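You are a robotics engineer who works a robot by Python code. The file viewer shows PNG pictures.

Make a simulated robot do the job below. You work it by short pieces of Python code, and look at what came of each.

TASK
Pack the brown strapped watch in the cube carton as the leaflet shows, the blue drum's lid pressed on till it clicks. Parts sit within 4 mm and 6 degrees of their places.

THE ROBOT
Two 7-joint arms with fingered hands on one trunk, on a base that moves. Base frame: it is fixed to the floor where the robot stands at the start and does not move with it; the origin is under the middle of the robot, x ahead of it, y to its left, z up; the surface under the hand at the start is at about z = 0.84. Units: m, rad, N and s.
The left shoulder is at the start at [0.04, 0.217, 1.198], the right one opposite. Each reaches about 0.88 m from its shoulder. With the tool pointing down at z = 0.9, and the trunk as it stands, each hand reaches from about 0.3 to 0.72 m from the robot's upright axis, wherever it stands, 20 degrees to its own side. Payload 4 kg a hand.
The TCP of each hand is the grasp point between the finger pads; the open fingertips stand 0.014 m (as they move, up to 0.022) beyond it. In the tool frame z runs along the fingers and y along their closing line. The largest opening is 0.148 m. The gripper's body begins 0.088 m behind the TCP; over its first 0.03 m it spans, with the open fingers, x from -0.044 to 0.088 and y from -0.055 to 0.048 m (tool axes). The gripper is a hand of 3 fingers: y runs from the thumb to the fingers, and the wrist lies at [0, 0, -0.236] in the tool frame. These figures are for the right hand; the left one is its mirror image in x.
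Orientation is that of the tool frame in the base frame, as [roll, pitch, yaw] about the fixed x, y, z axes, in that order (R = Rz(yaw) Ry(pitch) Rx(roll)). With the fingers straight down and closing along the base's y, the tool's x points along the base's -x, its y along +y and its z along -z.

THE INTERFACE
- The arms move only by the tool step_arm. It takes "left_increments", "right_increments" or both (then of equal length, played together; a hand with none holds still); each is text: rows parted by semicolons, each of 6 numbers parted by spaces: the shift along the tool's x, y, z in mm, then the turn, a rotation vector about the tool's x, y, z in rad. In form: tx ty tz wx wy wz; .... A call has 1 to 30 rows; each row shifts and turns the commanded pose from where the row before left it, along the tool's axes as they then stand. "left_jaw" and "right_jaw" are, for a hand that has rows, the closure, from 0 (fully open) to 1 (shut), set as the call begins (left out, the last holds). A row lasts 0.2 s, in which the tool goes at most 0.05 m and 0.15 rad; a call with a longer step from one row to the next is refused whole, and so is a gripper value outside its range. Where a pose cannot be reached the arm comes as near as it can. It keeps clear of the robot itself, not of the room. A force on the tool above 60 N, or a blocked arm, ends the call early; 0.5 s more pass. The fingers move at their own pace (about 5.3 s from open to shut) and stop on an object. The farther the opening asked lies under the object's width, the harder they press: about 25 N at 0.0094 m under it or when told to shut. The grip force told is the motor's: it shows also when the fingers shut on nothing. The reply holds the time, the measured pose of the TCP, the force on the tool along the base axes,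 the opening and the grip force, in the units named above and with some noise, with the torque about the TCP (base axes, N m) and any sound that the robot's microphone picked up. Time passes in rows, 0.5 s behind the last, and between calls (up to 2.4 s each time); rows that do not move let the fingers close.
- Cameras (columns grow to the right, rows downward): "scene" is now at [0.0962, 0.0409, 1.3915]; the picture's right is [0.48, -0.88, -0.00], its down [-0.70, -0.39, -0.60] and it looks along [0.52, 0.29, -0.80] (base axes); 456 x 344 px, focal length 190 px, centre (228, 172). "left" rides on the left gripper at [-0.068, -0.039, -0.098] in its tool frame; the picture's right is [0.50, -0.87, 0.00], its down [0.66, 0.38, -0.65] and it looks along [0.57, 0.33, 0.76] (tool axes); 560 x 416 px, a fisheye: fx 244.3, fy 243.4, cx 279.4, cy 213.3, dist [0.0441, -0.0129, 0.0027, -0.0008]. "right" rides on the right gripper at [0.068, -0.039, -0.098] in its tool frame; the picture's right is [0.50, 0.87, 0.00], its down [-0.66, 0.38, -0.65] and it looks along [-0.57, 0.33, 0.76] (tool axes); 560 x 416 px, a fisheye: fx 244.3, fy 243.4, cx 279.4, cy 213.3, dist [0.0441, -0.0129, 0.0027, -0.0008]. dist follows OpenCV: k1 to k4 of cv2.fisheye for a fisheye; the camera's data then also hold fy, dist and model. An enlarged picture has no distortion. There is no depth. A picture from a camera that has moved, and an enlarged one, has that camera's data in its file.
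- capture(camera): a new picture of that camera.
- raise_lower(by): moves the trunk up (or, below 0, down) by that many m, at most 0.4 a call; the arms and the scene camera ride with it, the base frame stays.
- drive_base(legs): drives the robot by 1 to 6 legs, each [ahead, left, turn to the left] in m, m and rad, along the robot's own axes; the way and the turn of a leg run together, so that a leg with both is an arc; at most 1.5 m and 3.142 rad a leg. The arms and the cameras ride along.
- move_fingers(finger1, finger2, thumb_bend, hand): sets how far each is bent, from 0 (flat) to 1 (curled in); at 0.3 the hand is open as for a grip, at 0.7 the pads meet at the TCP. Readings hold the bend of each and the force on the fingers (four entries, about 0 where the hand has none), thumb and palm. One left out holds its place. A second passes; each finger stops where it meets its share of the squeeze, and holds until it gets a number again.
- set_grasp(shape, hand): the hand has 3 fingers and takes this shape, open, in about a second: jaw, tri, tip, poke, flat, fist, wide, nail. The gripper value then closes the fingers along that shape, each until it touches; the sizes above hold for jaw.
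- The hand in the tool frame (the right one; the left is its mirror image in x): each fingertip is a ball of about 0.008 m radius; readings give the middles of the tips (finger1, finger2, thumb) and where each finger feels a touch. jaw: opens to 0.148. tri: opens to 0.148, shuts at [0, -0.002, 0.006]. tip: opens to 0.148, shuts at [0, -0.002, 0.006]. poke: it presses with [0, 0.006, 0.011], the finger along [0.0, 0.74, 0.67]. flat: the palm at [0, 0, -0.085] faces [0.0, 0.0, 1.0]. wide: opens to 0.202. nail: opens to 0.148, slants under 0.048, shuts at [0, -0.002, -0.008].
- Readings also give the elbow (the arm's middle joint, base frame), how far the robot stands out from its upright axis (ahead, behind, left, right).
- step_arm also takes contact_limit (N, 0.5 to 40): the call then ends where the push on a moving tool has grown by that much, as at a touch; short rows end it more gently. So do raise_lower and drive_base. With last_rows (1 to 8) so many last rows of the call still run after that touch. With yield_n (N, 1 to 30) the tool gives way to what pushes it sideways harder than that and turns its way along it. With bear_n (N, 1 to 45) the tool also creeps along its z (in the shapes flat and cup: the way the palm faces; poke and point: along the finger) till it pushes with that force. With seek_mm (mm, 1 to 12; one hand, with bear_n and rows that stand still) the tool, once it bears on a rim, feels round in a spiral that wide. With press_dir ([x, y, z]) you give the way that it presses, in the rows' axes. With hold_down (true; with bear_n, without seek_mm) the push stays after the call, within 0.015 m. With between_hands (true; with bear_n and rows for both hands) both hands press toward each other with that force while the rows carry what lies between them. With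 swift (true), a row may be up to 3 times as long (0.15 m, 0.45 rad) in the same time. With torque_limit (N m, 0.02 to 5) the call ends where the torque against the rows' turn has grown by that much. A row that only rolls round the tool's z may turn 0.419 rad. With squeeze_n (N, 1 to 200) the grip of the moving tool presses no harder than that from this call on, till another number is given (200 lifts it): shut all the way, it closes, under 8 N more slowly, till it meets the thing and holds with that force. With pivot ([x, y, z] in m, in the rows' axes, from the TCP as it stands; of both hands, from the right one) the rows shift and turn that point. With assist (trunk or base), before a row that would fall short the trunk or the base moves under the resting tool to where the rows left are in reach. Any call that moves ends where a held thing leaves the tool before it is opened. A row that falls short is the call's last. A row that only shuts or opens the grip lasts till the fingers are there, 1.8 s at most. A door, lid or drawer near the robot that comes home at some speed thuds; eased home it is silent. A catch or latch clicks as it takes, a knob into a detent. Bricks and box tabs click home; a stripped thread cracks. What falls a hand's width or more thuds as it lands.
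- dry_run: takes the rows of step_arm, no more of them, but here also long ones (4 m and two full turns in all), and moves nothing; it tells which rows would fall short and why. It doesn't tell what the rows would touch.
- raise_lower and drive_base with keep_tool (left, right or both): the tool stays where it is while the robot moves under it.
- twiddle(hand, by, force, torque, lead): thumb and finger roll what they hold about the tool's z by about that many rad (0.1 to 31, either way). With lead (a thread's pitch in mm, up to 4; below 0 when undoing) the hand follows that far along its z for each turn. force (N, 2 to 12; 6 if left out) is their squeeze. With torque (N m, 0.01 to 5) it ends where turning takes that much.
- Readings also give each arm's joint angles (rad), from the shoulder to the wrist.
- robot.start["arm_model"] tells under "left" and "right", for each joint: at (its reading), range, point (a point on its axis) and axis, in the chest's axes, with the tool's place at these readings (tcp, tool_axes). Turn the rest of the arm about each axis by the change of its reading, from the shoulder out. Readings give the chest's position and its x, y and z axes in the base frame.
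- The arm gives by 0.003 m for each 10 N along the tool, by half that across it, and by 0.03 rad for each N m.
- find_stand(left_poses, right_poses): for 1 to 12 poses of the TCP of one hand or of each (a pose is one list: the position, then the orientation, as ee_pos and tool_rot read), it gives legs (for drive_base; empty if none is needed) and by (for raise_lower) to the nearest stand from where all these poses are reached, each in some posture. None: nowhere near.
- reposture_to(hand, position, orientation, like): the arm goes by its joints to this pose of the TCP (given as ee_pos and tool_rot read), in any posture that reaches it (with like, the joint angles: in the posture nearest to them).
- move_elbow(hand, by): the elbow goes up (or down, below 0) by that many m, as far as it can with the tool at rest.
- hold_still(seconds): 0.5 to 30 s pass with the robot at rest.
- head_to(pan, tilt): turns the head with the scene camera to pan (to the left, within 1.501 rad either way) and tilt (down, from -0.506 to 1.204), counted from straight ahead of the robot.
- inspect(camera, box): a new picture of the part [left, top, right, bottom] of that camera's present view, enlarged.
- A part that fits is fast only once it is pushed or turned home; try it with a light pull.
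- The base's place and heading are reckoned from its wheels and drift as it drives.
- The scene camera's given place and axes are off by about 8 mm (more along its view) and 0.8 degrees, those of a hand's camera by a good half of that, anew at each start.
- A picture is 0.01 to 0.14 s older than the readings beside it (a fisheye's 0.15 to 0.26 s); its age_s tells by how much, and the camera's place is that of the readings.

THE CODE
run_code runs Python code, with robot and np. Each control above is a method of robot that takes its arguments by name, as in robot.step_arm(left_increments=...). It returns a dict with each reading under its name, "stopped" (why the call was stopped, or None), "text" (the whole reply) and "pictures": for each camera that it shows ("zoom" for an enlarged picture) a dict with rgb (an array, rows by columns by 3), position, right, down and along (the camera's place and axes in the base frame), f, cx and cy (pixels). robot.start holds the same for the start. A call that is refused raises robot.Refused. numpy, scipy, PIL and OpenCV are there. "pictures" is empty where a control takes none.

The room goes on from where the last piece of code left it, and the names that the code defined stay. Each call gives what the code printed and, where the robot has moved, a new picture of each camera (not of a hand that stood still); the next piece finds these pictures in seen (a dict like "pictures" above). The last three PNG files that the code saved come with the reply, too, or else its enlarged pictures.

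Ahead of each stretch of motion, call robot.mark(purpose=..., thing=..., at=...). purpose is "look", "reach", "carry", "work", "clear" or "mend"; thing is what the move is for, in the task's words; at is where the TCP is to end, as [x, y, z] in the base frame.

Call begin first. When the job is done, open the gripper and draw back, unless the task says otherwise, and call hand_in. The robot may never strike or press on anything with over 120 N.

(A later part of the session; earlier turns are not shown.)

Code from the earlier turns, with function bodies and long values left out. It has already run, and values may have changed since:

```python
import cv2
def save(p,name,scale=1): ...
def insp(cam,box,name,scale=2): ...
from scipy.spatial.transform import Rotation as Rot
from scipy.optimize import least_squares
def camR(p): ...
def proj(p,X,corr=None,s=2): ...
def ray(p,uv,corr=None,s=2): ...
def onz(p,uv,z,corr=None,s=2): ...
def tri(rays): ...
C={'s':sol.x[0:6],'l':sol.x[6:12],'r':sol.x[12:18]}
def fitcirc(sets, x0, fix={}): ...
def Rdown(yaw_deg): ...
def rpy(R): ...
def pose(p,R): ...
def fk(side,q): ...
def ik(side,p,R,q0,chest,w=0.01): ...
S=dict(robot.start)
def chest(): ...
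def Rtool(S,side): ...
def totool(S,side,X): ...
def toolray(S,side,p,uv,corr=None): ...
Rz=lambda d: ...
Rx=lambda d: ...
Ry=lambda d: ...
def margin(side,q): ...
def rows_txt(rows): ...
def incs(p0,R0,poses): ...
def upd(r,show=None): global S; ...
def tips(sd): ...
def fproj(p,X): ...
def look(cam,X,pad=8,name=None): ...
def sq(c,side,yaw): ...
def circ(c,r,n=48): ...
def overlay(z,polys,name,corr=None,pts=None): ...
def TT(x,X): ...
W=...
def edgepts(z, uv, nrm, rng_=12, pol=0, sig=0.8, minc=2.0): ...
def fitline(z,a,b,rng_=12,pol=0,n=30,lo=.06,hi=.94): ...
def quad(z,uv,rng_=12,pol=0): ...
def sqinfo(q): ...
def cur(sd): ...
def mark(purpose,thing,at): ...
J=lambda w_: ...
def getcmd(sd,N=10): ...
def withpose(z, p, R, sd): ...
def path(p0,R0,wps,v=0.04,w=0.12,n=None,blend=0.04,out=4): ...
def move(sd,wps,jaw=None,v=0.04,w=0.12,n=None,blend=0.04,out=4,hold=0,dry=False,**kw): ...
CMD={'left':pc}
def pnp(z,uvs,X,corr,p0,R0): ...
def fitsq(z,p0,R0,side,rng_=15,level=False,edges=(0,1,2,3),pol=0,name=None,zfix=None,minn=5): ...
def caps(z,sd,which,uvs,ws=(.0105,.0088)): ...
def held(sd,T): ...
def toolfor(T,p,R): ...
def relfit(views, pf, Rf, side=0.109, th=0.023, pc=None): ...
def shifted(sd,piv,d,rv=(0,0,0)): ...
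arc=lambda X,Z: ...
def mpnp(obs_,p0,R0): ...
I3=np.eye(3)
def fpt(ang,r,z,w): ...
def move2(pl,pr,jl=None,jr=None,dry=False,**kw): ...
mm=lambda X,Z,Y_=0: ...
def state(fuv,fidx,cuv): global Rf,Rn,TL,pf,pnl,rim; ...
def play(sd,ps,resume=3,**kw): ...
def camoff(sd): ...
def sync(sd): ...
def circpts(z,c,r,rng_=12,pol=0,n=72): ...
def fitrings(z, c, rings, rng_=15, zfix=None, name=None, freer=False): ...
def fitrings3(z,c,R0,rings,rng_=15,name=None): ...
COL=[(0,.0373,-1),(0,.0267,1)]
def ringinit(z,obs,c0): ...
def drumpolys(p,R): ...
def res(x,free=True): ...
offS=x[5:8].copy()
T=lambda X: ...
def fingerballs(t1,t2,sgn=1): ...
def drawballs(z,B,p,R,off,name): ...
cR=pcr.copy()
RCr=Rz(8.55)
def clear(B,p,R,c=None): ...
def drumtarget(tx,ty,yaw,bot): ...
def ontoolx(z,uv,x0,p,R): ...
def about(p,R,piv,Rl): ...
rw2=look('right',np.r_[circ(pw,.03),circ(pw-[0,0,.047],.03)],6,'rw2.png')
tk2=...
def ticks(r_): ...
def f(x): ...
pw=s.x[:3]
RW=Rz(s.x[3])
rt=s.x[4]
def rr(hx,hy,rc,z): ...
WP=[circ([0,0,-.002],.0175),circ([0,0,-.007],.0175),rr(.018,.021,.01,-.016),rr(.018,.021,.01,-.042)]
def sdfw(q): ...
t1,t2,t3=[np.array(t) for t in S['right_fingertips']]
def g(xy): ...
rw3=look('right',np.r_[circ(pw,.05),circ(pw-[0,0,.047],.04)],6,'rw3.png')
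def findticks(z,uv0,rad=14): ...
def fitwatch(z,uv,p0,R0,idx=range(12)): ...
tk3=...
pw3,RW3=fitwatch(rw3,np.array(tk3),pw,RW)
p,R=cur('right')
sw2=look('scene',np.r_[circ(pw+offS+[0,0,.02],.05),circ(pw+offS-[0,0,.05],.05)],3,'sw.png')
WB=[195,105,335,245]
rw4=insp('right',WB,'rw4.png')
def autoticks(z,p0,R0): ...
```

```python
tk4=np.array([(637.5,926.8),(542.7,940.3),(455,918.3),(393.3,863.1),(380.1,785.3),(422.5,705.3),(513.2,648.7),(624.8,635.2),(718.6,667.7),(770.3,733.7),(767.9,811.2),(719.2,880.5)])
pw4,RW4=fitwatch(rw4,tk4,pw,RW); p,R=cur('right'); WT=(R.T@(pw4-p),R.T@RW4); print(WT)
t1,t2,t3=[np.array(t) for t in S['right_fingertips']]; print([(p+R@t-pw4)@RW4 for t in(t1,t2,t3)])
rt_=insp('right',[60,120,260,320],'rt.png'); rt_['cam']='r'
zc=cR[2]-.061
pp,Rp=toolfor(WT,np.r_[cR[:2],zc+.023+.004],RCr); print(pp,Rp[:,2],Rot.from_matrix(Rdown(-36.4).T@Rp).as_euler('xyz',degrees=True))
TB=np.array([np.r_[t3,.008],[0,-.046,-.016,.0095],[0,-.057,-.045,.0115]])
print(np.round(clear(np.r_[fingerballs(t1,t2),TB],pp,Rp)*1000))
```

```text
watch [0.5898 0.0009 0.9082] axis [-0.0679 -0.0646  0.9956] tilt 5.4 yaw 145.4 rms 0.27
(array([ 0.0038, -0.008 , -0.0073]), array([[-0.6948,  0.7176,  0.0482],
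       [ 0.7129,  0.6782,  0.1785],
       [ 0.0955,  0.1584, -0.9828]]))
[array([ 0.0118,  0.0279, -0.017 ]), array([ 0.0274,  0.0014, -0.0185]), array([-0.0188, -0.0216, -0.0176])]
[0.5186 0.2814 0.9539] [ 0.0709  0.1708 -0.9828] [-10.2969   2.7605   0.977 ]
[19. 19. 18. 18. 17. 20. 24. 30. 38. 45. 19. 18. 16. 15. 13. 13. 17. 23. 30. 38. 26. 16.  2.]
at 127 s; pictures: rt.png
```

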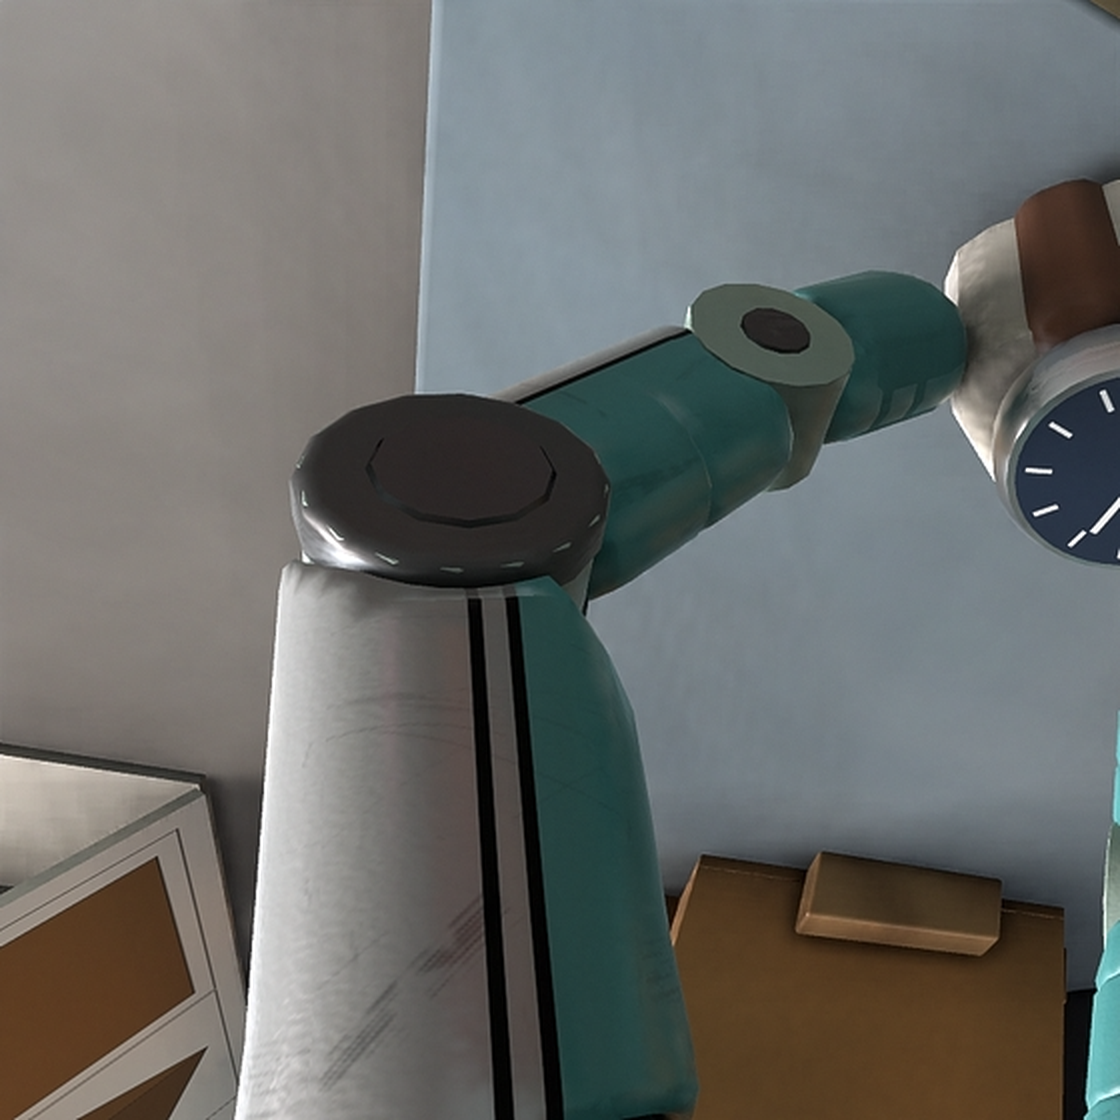

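```python
print('PIP',ontoolx(rt_,(461,462),.0125,p,R),ontoolx(rt_,(292,485),.011,p,R),'DIP',ontoolx(rt_,(776,330),.009,p,R))
Rp=Rdown(-35)@Rx(-7)@Ry(1)
wb=WT[0]+WT[1]@np.array([0,0,-.035])
pp=np.r_[cR[:2],zc-.008]-Rp@wb
p0,R0=CMD['right']; e=p0-cur('right')[0]; print(e,pp)
wps=[(p0+[0,0,.03],R0),(p0+[-.02,.05,.13],Rdown(55)@Rx(-6)),(np.r_[pp[:2]*.65+p0[:2]*.35,1.07],Rdown(5)@Rx(-7)),(np.r_[pp[:2],1.05],Rp)]
ps=move('right',wps,v=.035,w=.14,blend=.03,dry=True); print(np.array([q[0] for q in ps]))
```

```text
PIP [ 0.0125 -0.0627 -0.0493] [ 0.011  -0.0693 -0.0542] DIP [ 0.009  -0.0519 -0.0165]
[-0.0014 -0.0015  0.0019] [0.5186 0.2836 0.9535]
22 every row is in reach
right fingertips at the last pose, as now bent (base frame): [[0.517, 0.308, 1.037], [0.538, 0.285, 1.036], [0.497, 0.253, 1.039]]
[[0.5792 0.0018 0.9164]
 [0.5782 0.0041 0.9376]
 [0.5749 0.0125 0.9552]
 [0.5714 0.0212 0.9725]
 [0.568  0.0298 0.9898]
 [0.5645 0.0384 1.007 ]
 [0.5611 0.0475 1.0239]
 [0.5579 0.0616 1.0355]
 [0.5549 0.0812 1.0417]
 [0.552  0.1015 1.0472]
 [0.549  0.1217 1.0527]
 [0.5461 0.1419 1.0583]
 [0.5431 0.1622 1.0638]
 [0.54   0.1821 1.0677]
 [0.5363 0.2014 1.0667]
 [0.5323 0.2201 1.0629]
 [0.5282 0.2389 1.0591]
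 [0.5242 0.2577 1.0553]
 [0.5214 0.2706 1.0526]
 [0.5197 0.2784 1.051 ]
 [0.5189 0.2824 1.0502]
 [0.5186 0.2836 1.05  ]]
at 127 s; pictures: scene
```

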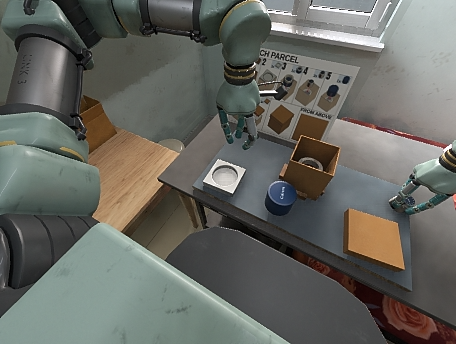

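```python
mark('carry','brown strapped watch',pp)
r=play('right',ps+[ps[-1]]*2,resume=0); sync('right'); print(S['right_fingertips'])
rw5=insp('right',WB,'rw5.png'); rw5['cam']='r'; print(autoticks(rw5,pw,RW))
rc5=look('right',np.r_[sq(cR,.1165,8.6)],8,'rc5.png')
```

```text
left_mean force : [0.05, 0.0, 0.08]
right_mean force : [0.14, -0.03, -0.56]
right_touch : [[0.0112, 0.0127, 0.0141], [-0.0108, 0.006, 0.0136], [-0.0006, -0.0343, 0.0061]]
right joints allow a turn about the tool's z of : [0.175, -5.934]
t=132.7 right pos [0.519, 0.2825, 1.0487] yaw -34.74 z [ 0.061  0.113 -0.992] F [0.6, -0.2, -0.6] M [-0.01, -0.02, -0.01] w 0.044 grip 5.1 ff [4.2, 1.6, 0.0, 0.0, 5.0, 0.1]
   meas-target [ 0.0004 -0.0011 -0.0013]
[[0.0136, 0.0171, 0.0156], [-0.0152, 0.0092, 0.0137], [-0.0006, -0.0405, 0.0056]]
[((np.float64(1117.6), np.float64(382.6)), 385), ((np.float64(8.8), np.float64(583.1)), 83), ((np.float64(613.8), np.float64(635.9)), 461), ((np.float64(501.9), np.float64(648.2)), 543), ((np.float64(708.0), np.float64(669.3)), 409), ((np.float64(411.0), np.float64(703.8)), 486), ((np.float64(759.9), np.float64(735.4)), 381), ((np.float64(368.2), np.float64(782.9)), 420), ((np.float64(757.6), np.float64(812.6)), 279), ((np.float64(382.2), np.float64(860.0)), 404), ((np.float64(708.4), np.float64(880.7)), 284), ((np.float64(443.4), np.float64(915.8)), 311), ((np.float64(626.5), np.float64(926.0)), 324), ((np.float64(531.7), np.float64(937.8)), 295), ((np.float64(758.8), np.float64(1040.4)), 313)]
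at 133 s; pictures: scene, right, rw5.png, rc5.png
```

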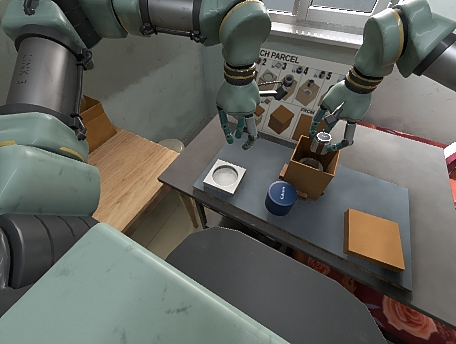

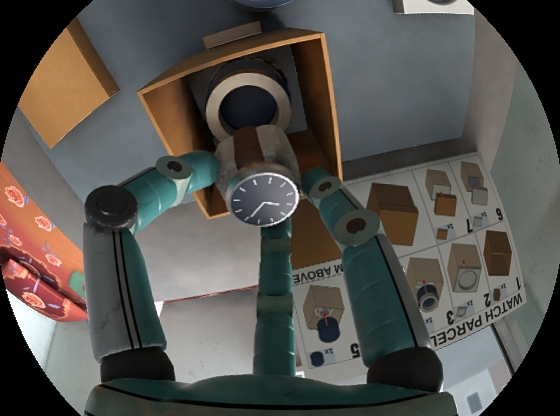

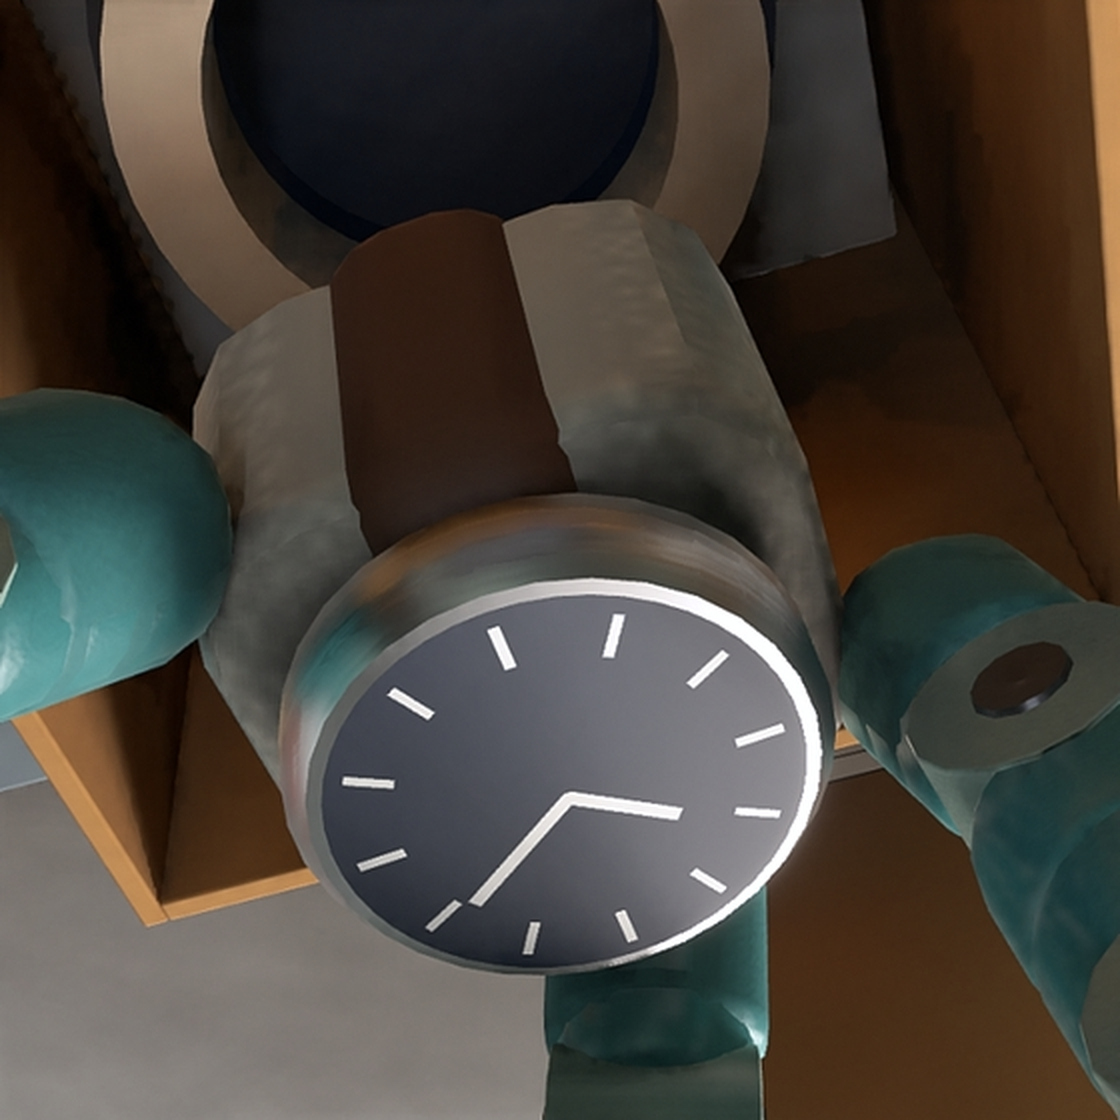

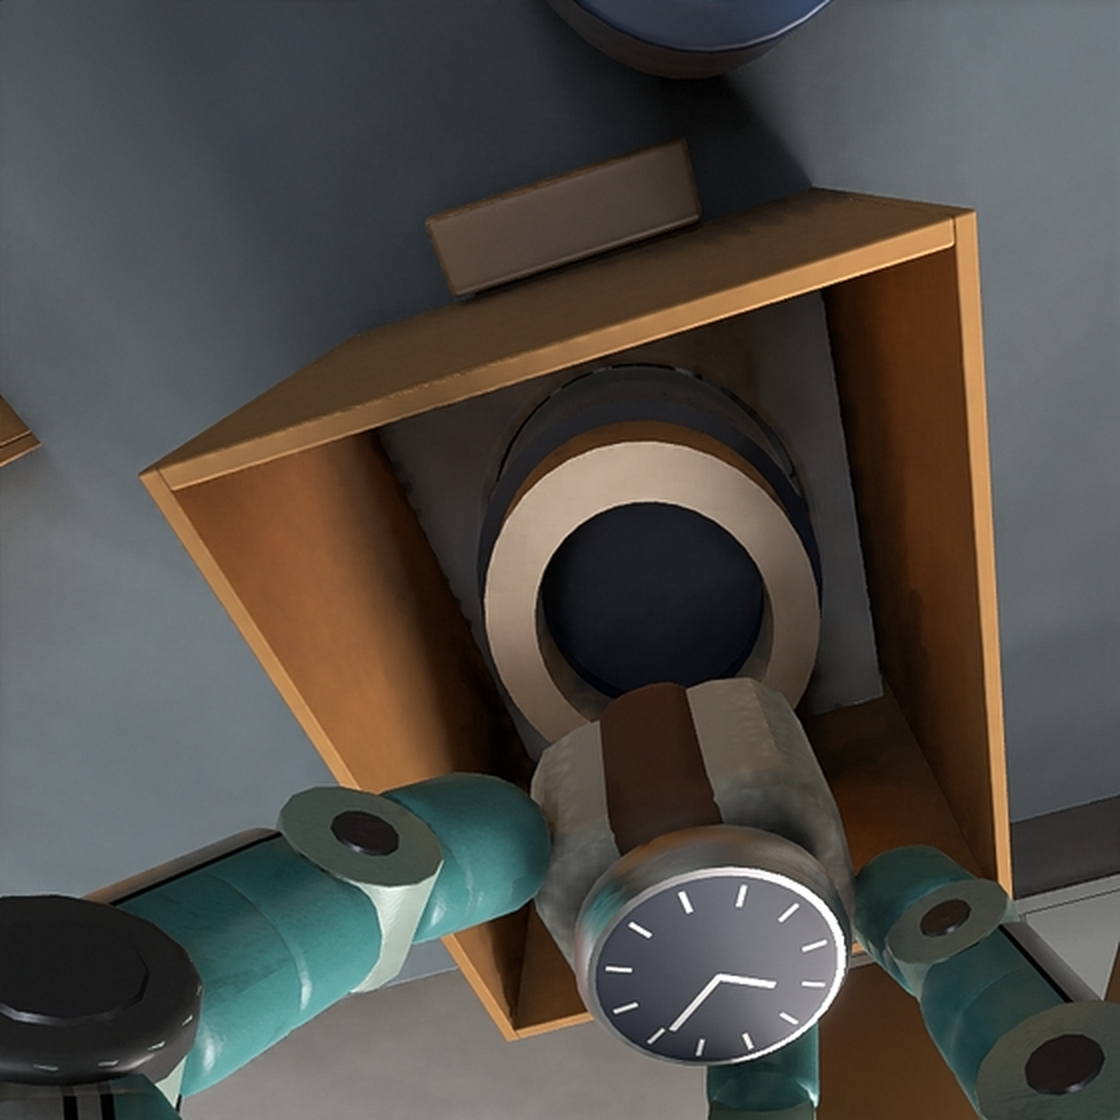

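```python
def ticksnear(z,prev):
    c=np.array([a for a,_ in autoticks(z,pw,RW)]); return np.array([c[np.argmin(np.linalg.norm(c-u,axis=1))] for u in prev])
tk5=ticksnear(rw5,tk4); p,R=cur('right')
pw5,RW5=fitwatch(rw5,tk5,*held('right',WT)); WT=(R.T@(pw5-p),R.T@RW5); print(WT[0],WT[1][:,2])
pc5,Rc5=fitsq(rc5,cR,RCr,.1165,10,level=True,name='o1.png',edges=(0,1,3))
pb5,Rb5=fitrings3(rc5,np.r_[cR[:2],zc],I3,COL,15,'o2.png'); print((pb5-pc5)@RCr*1000)
t1,t2,t3=[np.array(t) for t in S['right_fingertips']]
TB=np.array([np.r_[t3,.008],[0,-.052,-.0165,.0095],[0,-.0627,-.049,.0105],[0,-.055,-.06,.011]])
HB=np.r_[fingerballs(t1,t2),TB]
wb=WT[0]+WT[1]@np.array([0,0,-.037])
for yw,tx,ty in[(-35,-10,2),(-35,-7,1),(-33,-7,1),(-31,-7,1),(-33,-6,0),(-35,-6,0),(-33,-5,0)]:
    Rp=Rdown(yw)@Rx(tx)@Ry(ty); pp=pb5+[0,0,-.009]-Rp@wb; Rw=Rp@WT[1]
    cl=clear(HB,pp,Rp,pc5)*1000
    print(yw,tx,ty,'tilt %.1f yaw %.1f'%(np.degrees(np.arccos(Rw[2,2])),np.degrees(np.arctan2(Rw[1,0],Rw[0,0]))),np.round([cl[:20].min(),*cl[20:]]),np.round((pp+Rp@TB[2,:3]-pc5)@RCr*1000),np.round([((pp+Rp@t)[2]-.008-pb5[2])*1000 for t in(t1,t2,t3)],1))
```

```text
watch [0.5109 0.2783 1.0543] axis [0.009  0.0502 0.9987] tilt 2.9 yaw 11.4 rms 0.28
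[ 0.0035 -0.0086 -0.0073] [ 0.0346  0.1712 -0.9846]
sq [0.5113 0.276  0.9932] rpy [0.   0.   8.81] rms 0.24 [(0, 40), (1, 31), (3, 40)]
rings3 [0.5115 0.2733 0.9343] axis [-0.0132 -0.0019  0.9999] tilt 0.8 inl 106 / 107
[ -0.2432  -2.6981 -58.9427]
-35 -10 2 tilt 0.1 yaw 11.1 [13. 21.  8. -5.  5.] [-38. -50.   1.] [2.3 1.8 1.7]
-35 -7 1 tilt 3.0 yaw 10.9 [11. 22. 10. -1. 10.] [-37. -46.   4.] [0.6 1.  3.2]
-33 -7 1 tilt 3.0 yaw 12.9 [11. 21. 10. -2.  9.] [-35. -48.   4.] [0.6 1.  3.2]
-31 -7 1 tilt 3.0 yaw 14.9 [11. 21.  9. -3.  8.] [-34. -49.   4.] [0.6 1.  3.2]
-33 -6 0 tilt 4.3 yaw 12.8 [11. 22. 11.  0. 11.] [-36. -46.   5.] [-0.2  0.9  3.8]
-35 -6 0 tilt 4.3 yaw 10.8 [11. 23. 11.  1. 12.] [-37. -45.   5.] [-0.2  0.9  3.8]
-33 -5 0 tilt 5.3 yaw 12.8 [10. 22. 11.  1. 12.] [-35. -45.   6.] [-0.7  0.5  4.3]
at 133 s; pictures: o1.png, o2.png
```

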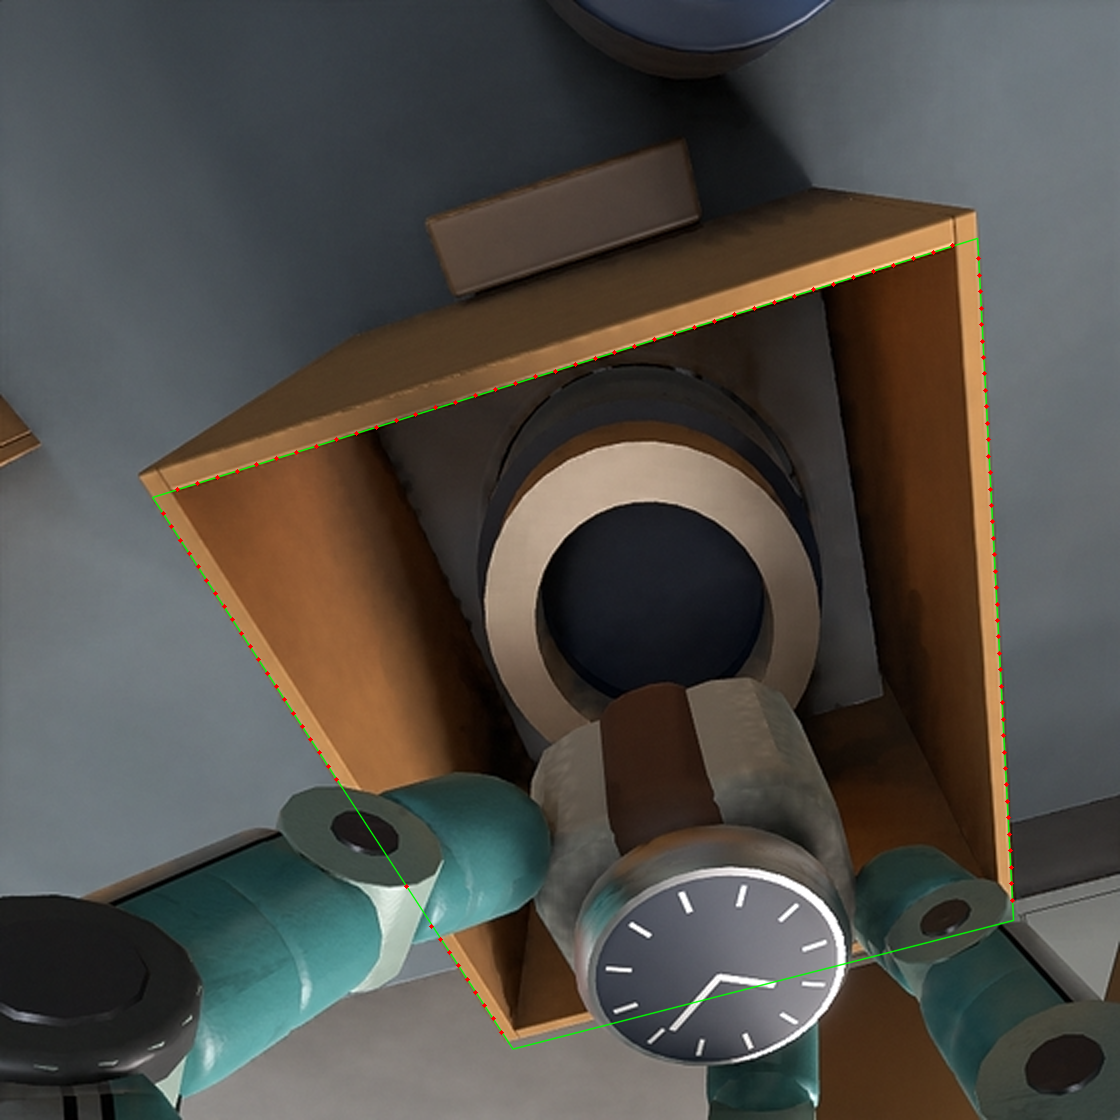

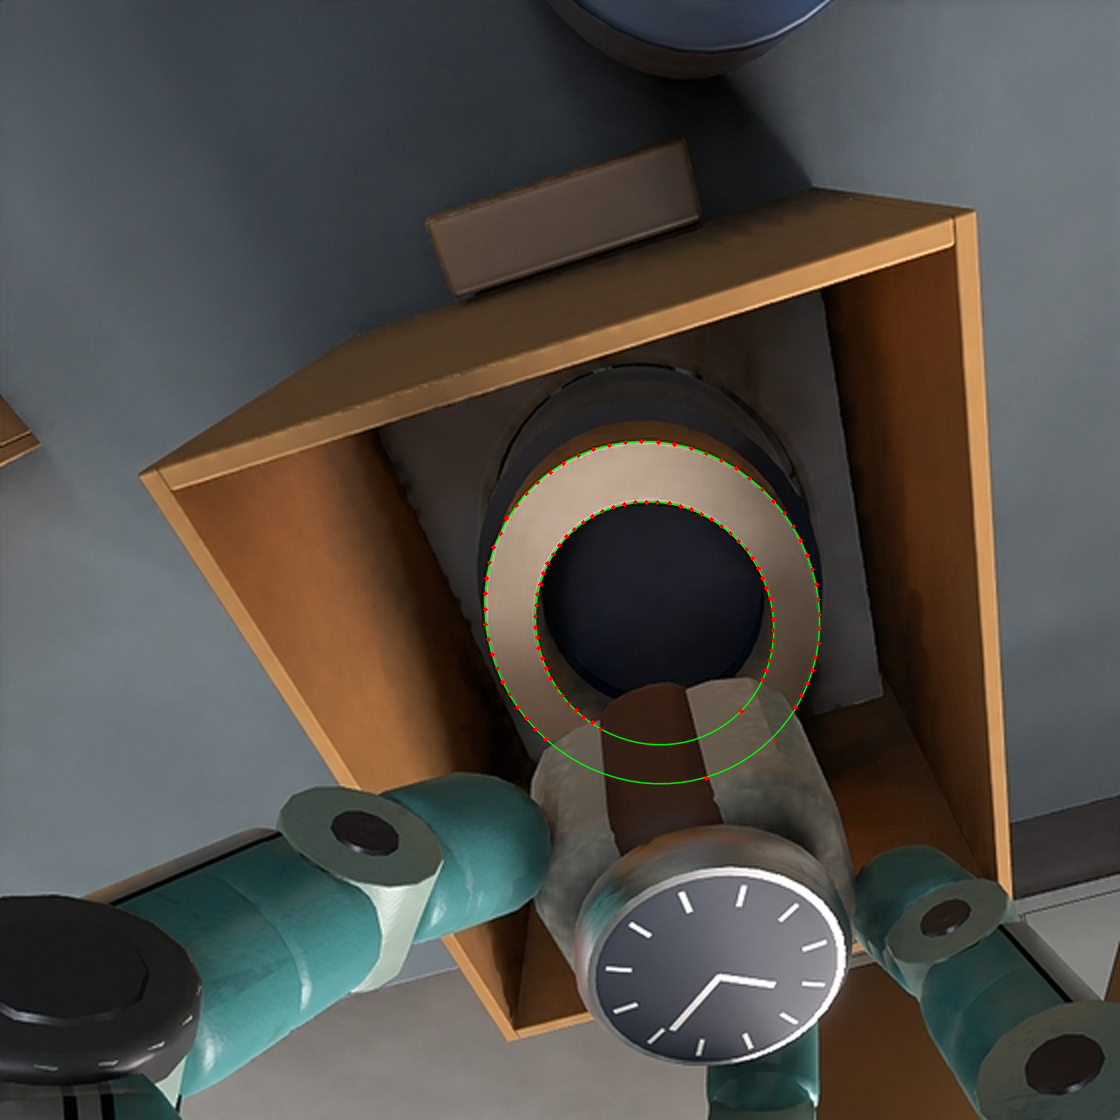

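```python
def rimfit(z,outer,inner,bot={},c0=None):
    names=['NL','NR','FR','FL']
    def f(x):
        o=[]
        for D,side,dz in((outer,.1165,0),(inner,.1107,0),(bot,.1165,-.135)):
            X=sq(x[:3]+[0,0,dz],side,x[3])
            for k,u in D.items(): o+=list(proj(z,X[names.index(k)],C[z['cam']])-u)
        return np.array(o)
    s=least_squares(f,np.r_[cR if c0 is None else c0,8.6],x_scale=[1e-3]*3+[1]); print('rim',s.x,np.round(s.fun,1)); return s.x[:3],Rz(s.x[3])
pc5,Rc5=rimfit(rc5,dict(NL=(975,210),NR=(138,474),FR=(513,1040)),dict(NL=(954,245),NR=(176,489),FR=(517,1030)),dict(NL=(815,187),NR=(357,335)))
pi5,_=fitsq(rc5,pc5,Rc5,.1107,5,level=True,edges=(0,1,2,3))
print('drum',(pb5-pc5)@Rc5*1000,(pb5-pi5)@Rc5*1000)
cc=ray(rc5,(0,0),C['r'])[0]; print('drum at fixed z',(cc+(pb5-cc)*(pc5[2]-.061-cc[2])/(pb5[2]-cc[2])-pc5)@Rc5*1000)
for u in[(822,295),(882,695),(810,716),(380,432),(530,760)]: print((onz(rc5,u,pc5[2]-.109,C['r'])-pc5)@Rc5*1000)
rz=look('right',np.r_[sq(pc5-[0,0,.109],.1107,8.6)],0); im=np.clip((rz['rgb']/255.)**.6*330,0,255).astype(np.uint8); rz2=dict(rz,rgb=im); overlay(rz2,[sq(pc5-[0,0,.109],.1107,8.7)],'o1.png',C['r'])
```

```text
rim [0.5086 0.2758 0.9927 8.8951] [ 0.9 -1.   3.1  0.9 -3.6 -0.7  1.6  0.2 -0.8  2.8 -1.1 -2.4 -0.7 -1.6 -3.2 -0. ]
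sq [0.5084 0.2756 0.9935] rpy [0.   0.   8.82] rms 0.88 [(0, 40), (1, 30), (2, 12), (3, 40)]
drum [  2.5081  -2.9134 -58.3999] [  2.6829  -2.7229 -59.2426]
drum at fixed z [  3.4527  -3.1555 -61.    ]
[ -41.1833   52.5231 -109.    ]
[  56.7944   52.1653 -109.    ]
[  57.0594   29.4597 -109.    ]
[ -41.6182  -55.454  -109.    ]
[  46.2479  -56.6174 -109.    ]
at 133 s; pictures: o1.png
```

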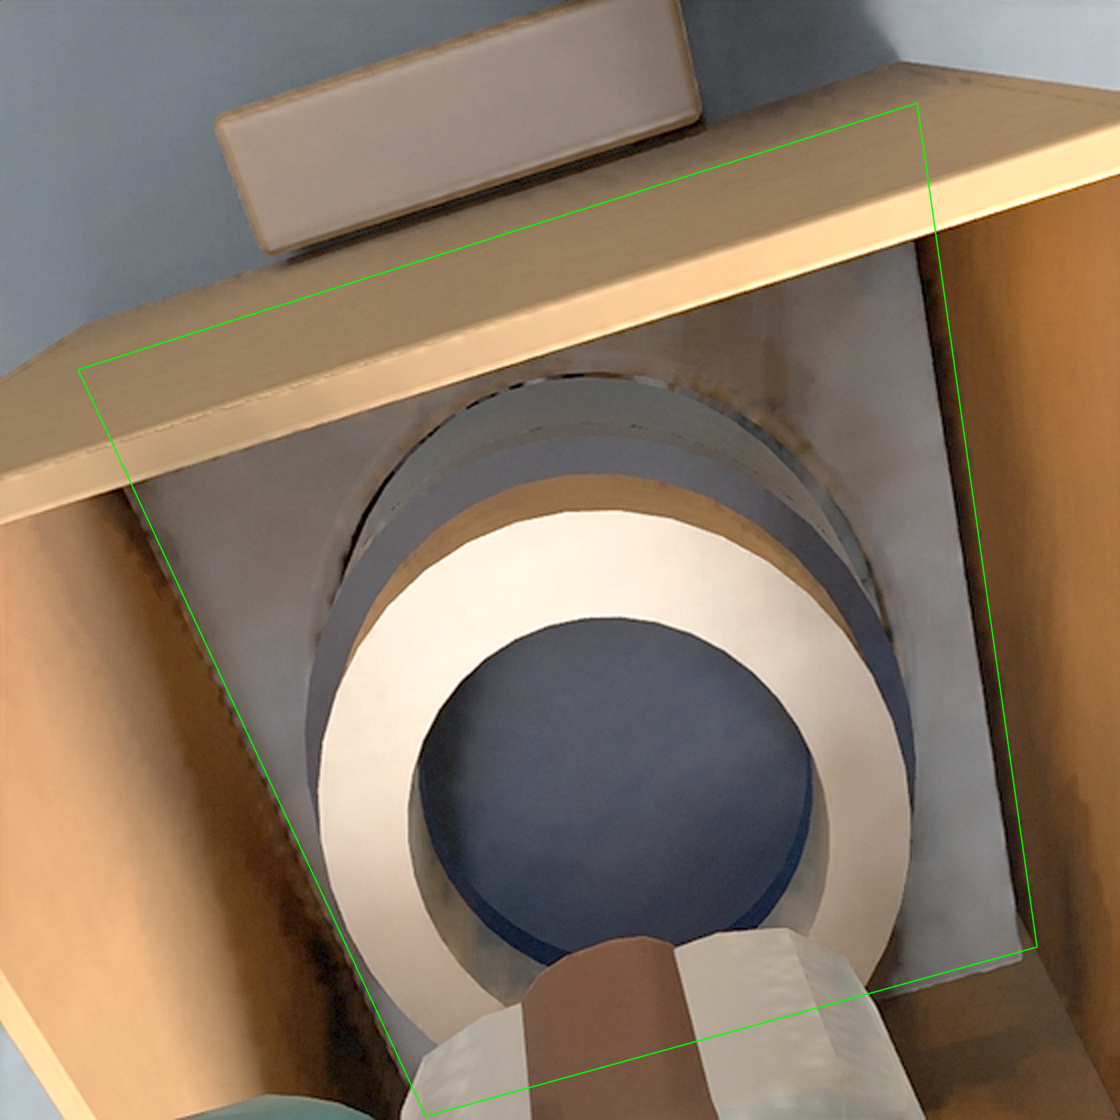

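```python
pc5=(pc5+pi5)/2; Rc5=Rz(8.8); dNL=Rc5@np.array([-1,1,0])/2**.5
e=CMD['right'][0]-cur('right')[0]; eR=CMD['right'][1]@cur('right')[1].T; print(e,Rot.from_matrix(eR).as_rotvec())
Rp=Rdown(-37)@Rx(-6.5)@Ry(1); wb=WT[0]+WT[1]@np.array([0,0,-.042])
pp=pb5+[0,0,-.008]-Rp@wb      # watch bottom 16 mm in the collar
print(np.round(clear(HB,pp,Rp,pc5)*1000))
mark('carry','brown strapped watch',pp)
p0,R0=CMD['right']; a=(pp+e+[0,0,.021],eR@Rp)
ps=path(p0,R0,[a],.022,.05,None,0,3)+path(*a,[(pp+e,eR@Rp)],.0035,.05,None,0,1)
r=play('right',ps+[ps[-1]]*2,resume=0); sync('right'); print(S['right_fingertips'])
rw6=insp('right',WB,'rw6.png'); rw6['cam']='r'; tk6=ticksnear(rw6,tk5); pw6,RW6=fitwatch(rw6,tk6,*held('right',WT))
rc6=look('right',circ(pb5,.045),4,'rc6.png')
sb=look('scene',np.r_[sq(W['carton'],.1165,8.6)],4,'sb.png')
```

```text
[-0.0004 -0.0006  0.0019] [-0.0007  0.005  -0.0075]
[20. 19. 18. 17. 16. 20. 26. 33. 41. 49. 16. 14. 12. 11.  8. 13. 19. 27. 36. 44. 23. 12.  5. 16.]
left_mean force : [0.34, -0.06, -0.12]
right_mean force : [0.06, -0.23, -0.74]
right_touch : [[0.011, 0.0117, 0.0143], [-0.0104, 0.0053, 0.0139], [0.0001, -0.0337, 0.0062]]
right joints allow a turn about the tool's z of : [0.349, -6.109]
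t=136.0 right pos [0.5211, 0.2829, 0.9644] yaw -37.38 z [ 0.057  0.101 -0.993] F [-0.4, -0.3, -0.7] M [0.01, -0.01, 0.02] w 0.044 grip 5.7 ff [4.1, 1.7, 0.0, 0.0, 4.9, 0.1]
   meas-target [0.0008 0.0023 0.0006]
[[0.0136, 0.0171, 0.0156], [-0.0152, 0.0092, 0.0137], [-0.0006, -0.0405, 0.0056]]
watch [0.5133 0.2761 0.9691] axis [0.0238 0.0587 0.998 ] tilt 3.6 yaw 8.6 rms 0.30
at 136 s; pictures: scene, right, rw6.png, rc6.png, sb.png
```

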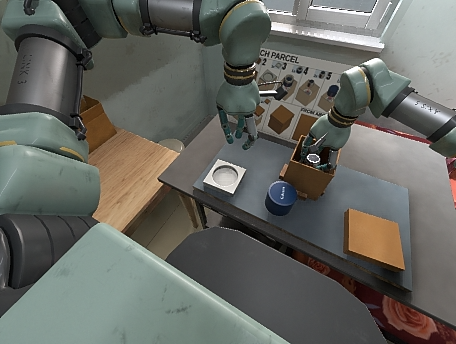

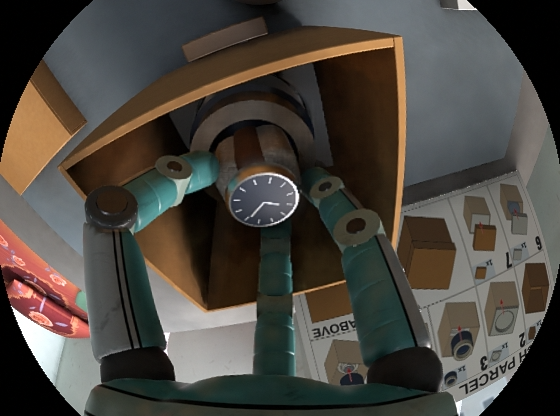

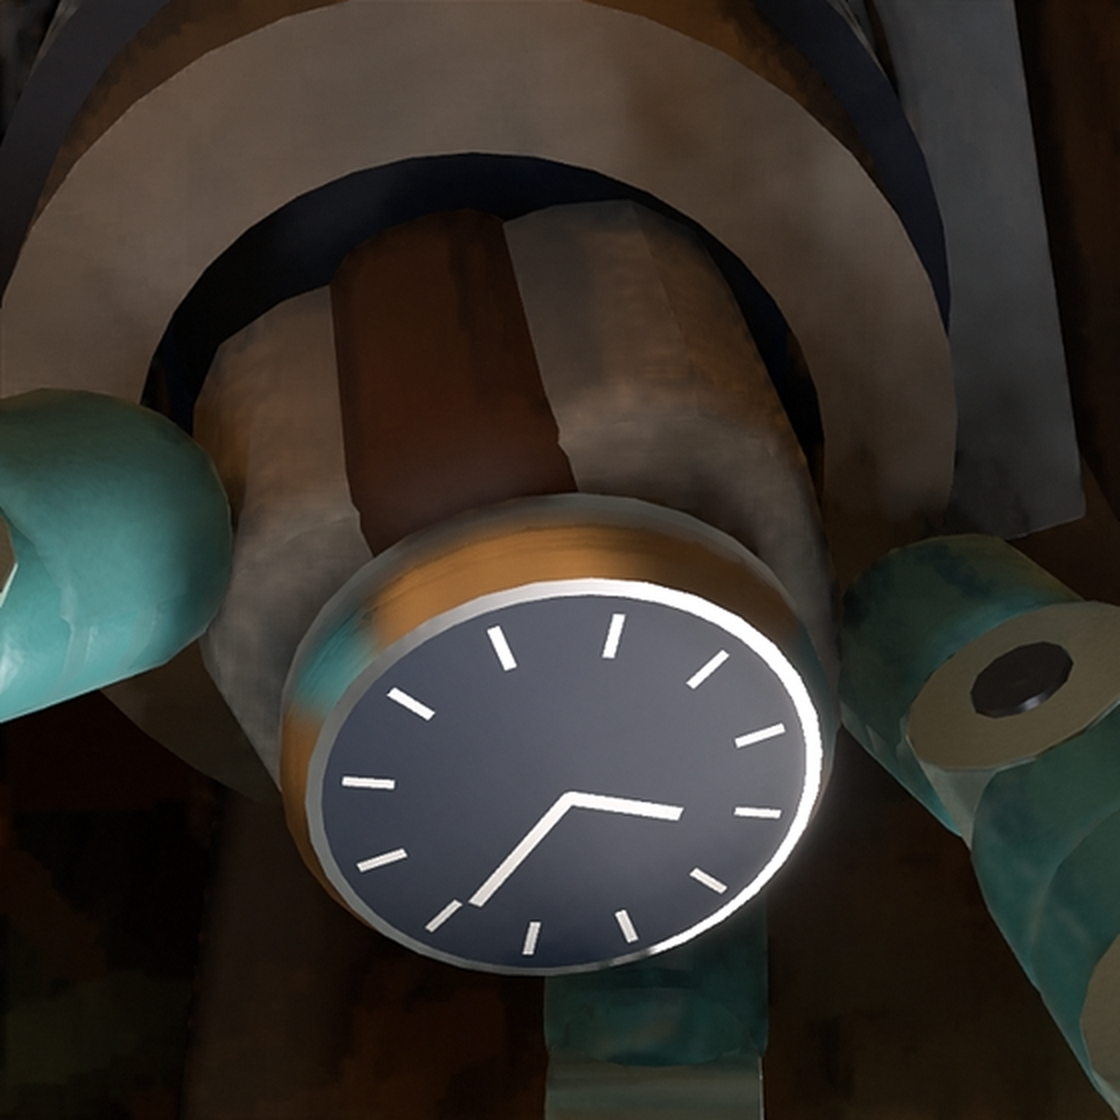

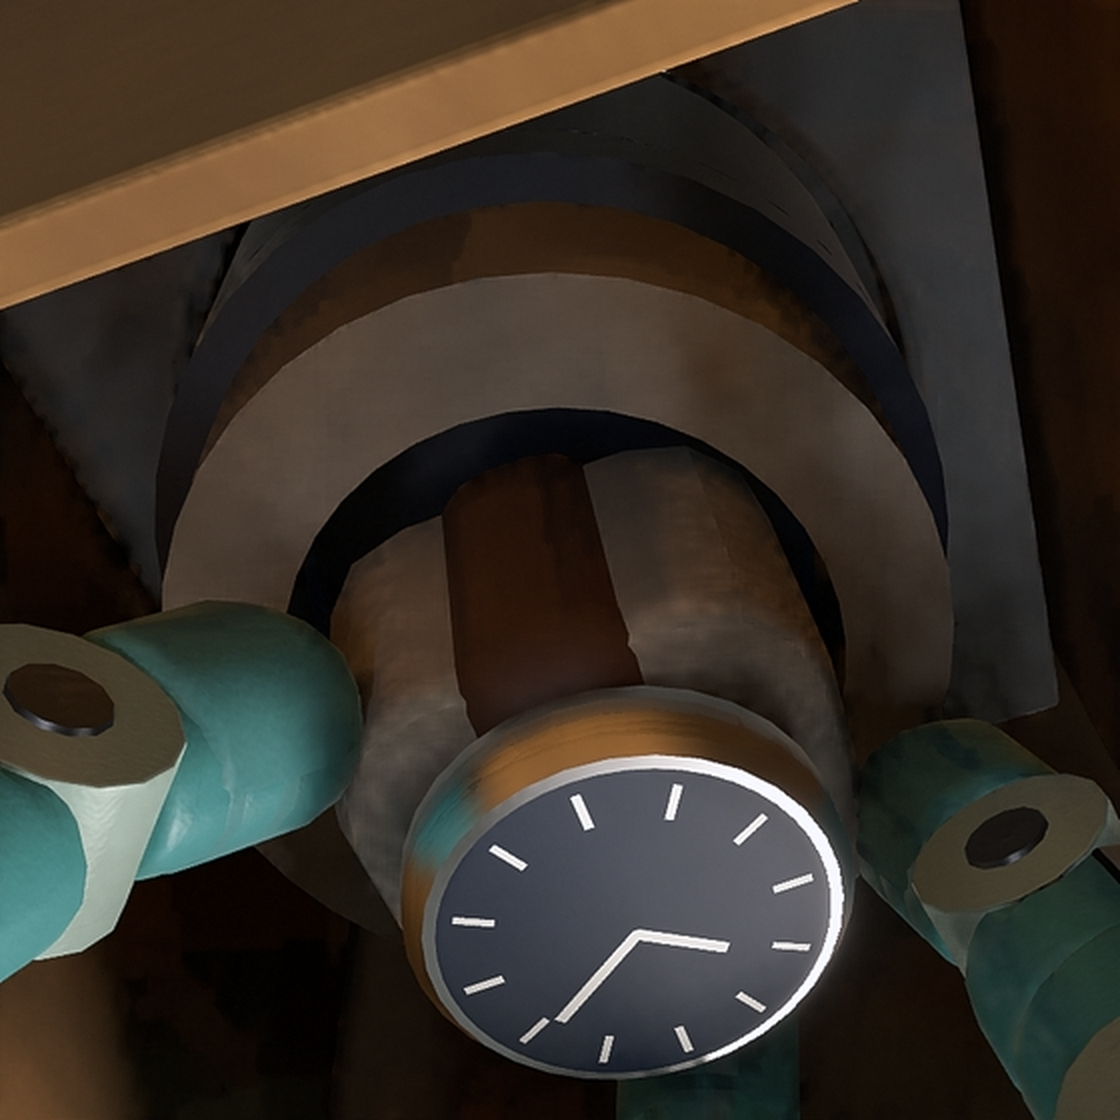

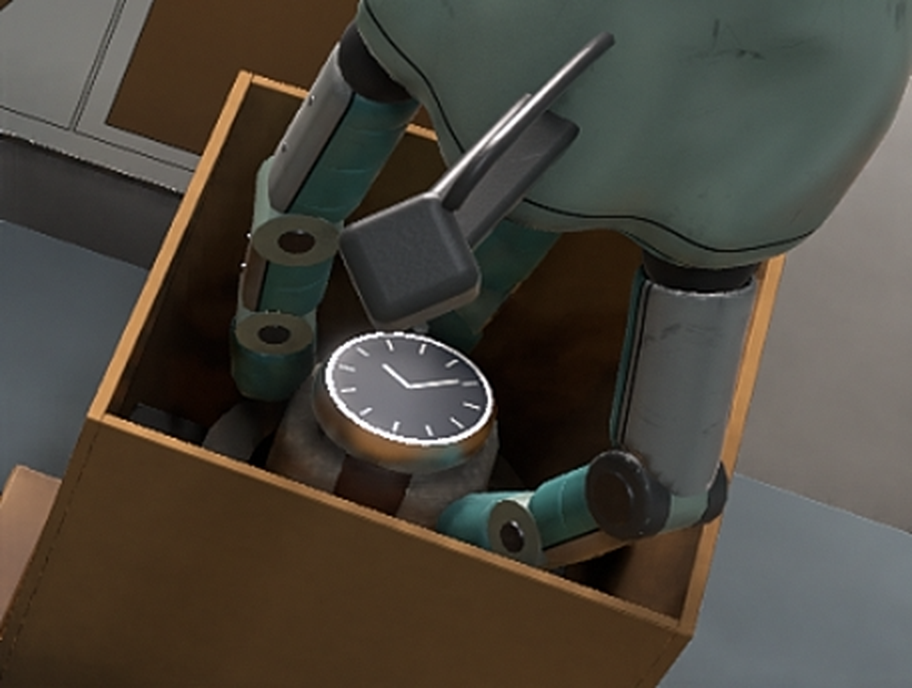

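```python
def bright(z,name=None,g=.6):
    z2=dict(z,rgb=np.clip((z['rgb']/255.)**g*330,0,255).astype(np.uint8))
    if name: save(z2,name,2)
    return z2
def meas6(pb_,pc_,tk):
    sync('right'); a=insp('right',WB,'rw6.png'); a['cam']='r'; tk=ticksnear(a,tk); pw_,RW_=fitwatch(a,tk,*held('right',WT))
    b=bright(look('right',circ(pb_,.045),4)); pb_,Rb_=fitrings3(b,pb_,I3,COL,25,'o2.png')
    c=insp('right',[40,20,420,325],'rw_.png'); c['cam']='r'; pc_,Rc_=fitsq(c,pc_,Rc5,.1107,7,level=True,name='o1.png',edges=(0,1,2,3))
    print('drum',(pb_-pc_)@Rc5*1000,'watch low rel collar',(pw_-RW_[:,2]*.04-pb_)@Rc5*1000,'PIP',(cur('right')[0]+cur('right')[1]@TB[2,:3]-pc_)@Rc5*1000)
    return pb_,pc_,tk,b
pb6,pc6,tk6,b6=meas6(pb5,pc5,tk6)
```

```text
watch [0.5133 0.2761 0.969 ] axis [0.0235 0.0583 0.998 ] tilt 3.6 yaw 8.6 rms 0.32
rings3 [0.5112 0.2724 0.9338] axis [-0.005  -0.0023  1.    ] tilt 0.3 inl 84 / 87
sq [0.5083 0.2747 0.9926] rpy [0.   0.   8.75] rms 0.37 [(0, 40), (1, 24), (2, 25), (3, 37)]
drum [  2.5216  -2.7802 -58.8906] watch low rel collar [ 1.317   1.2344 -4.6405] PIP [-34.0227 -42.843   11.8404]
at 136 s; pictures: o2.png, rw_.png, o1.png
```

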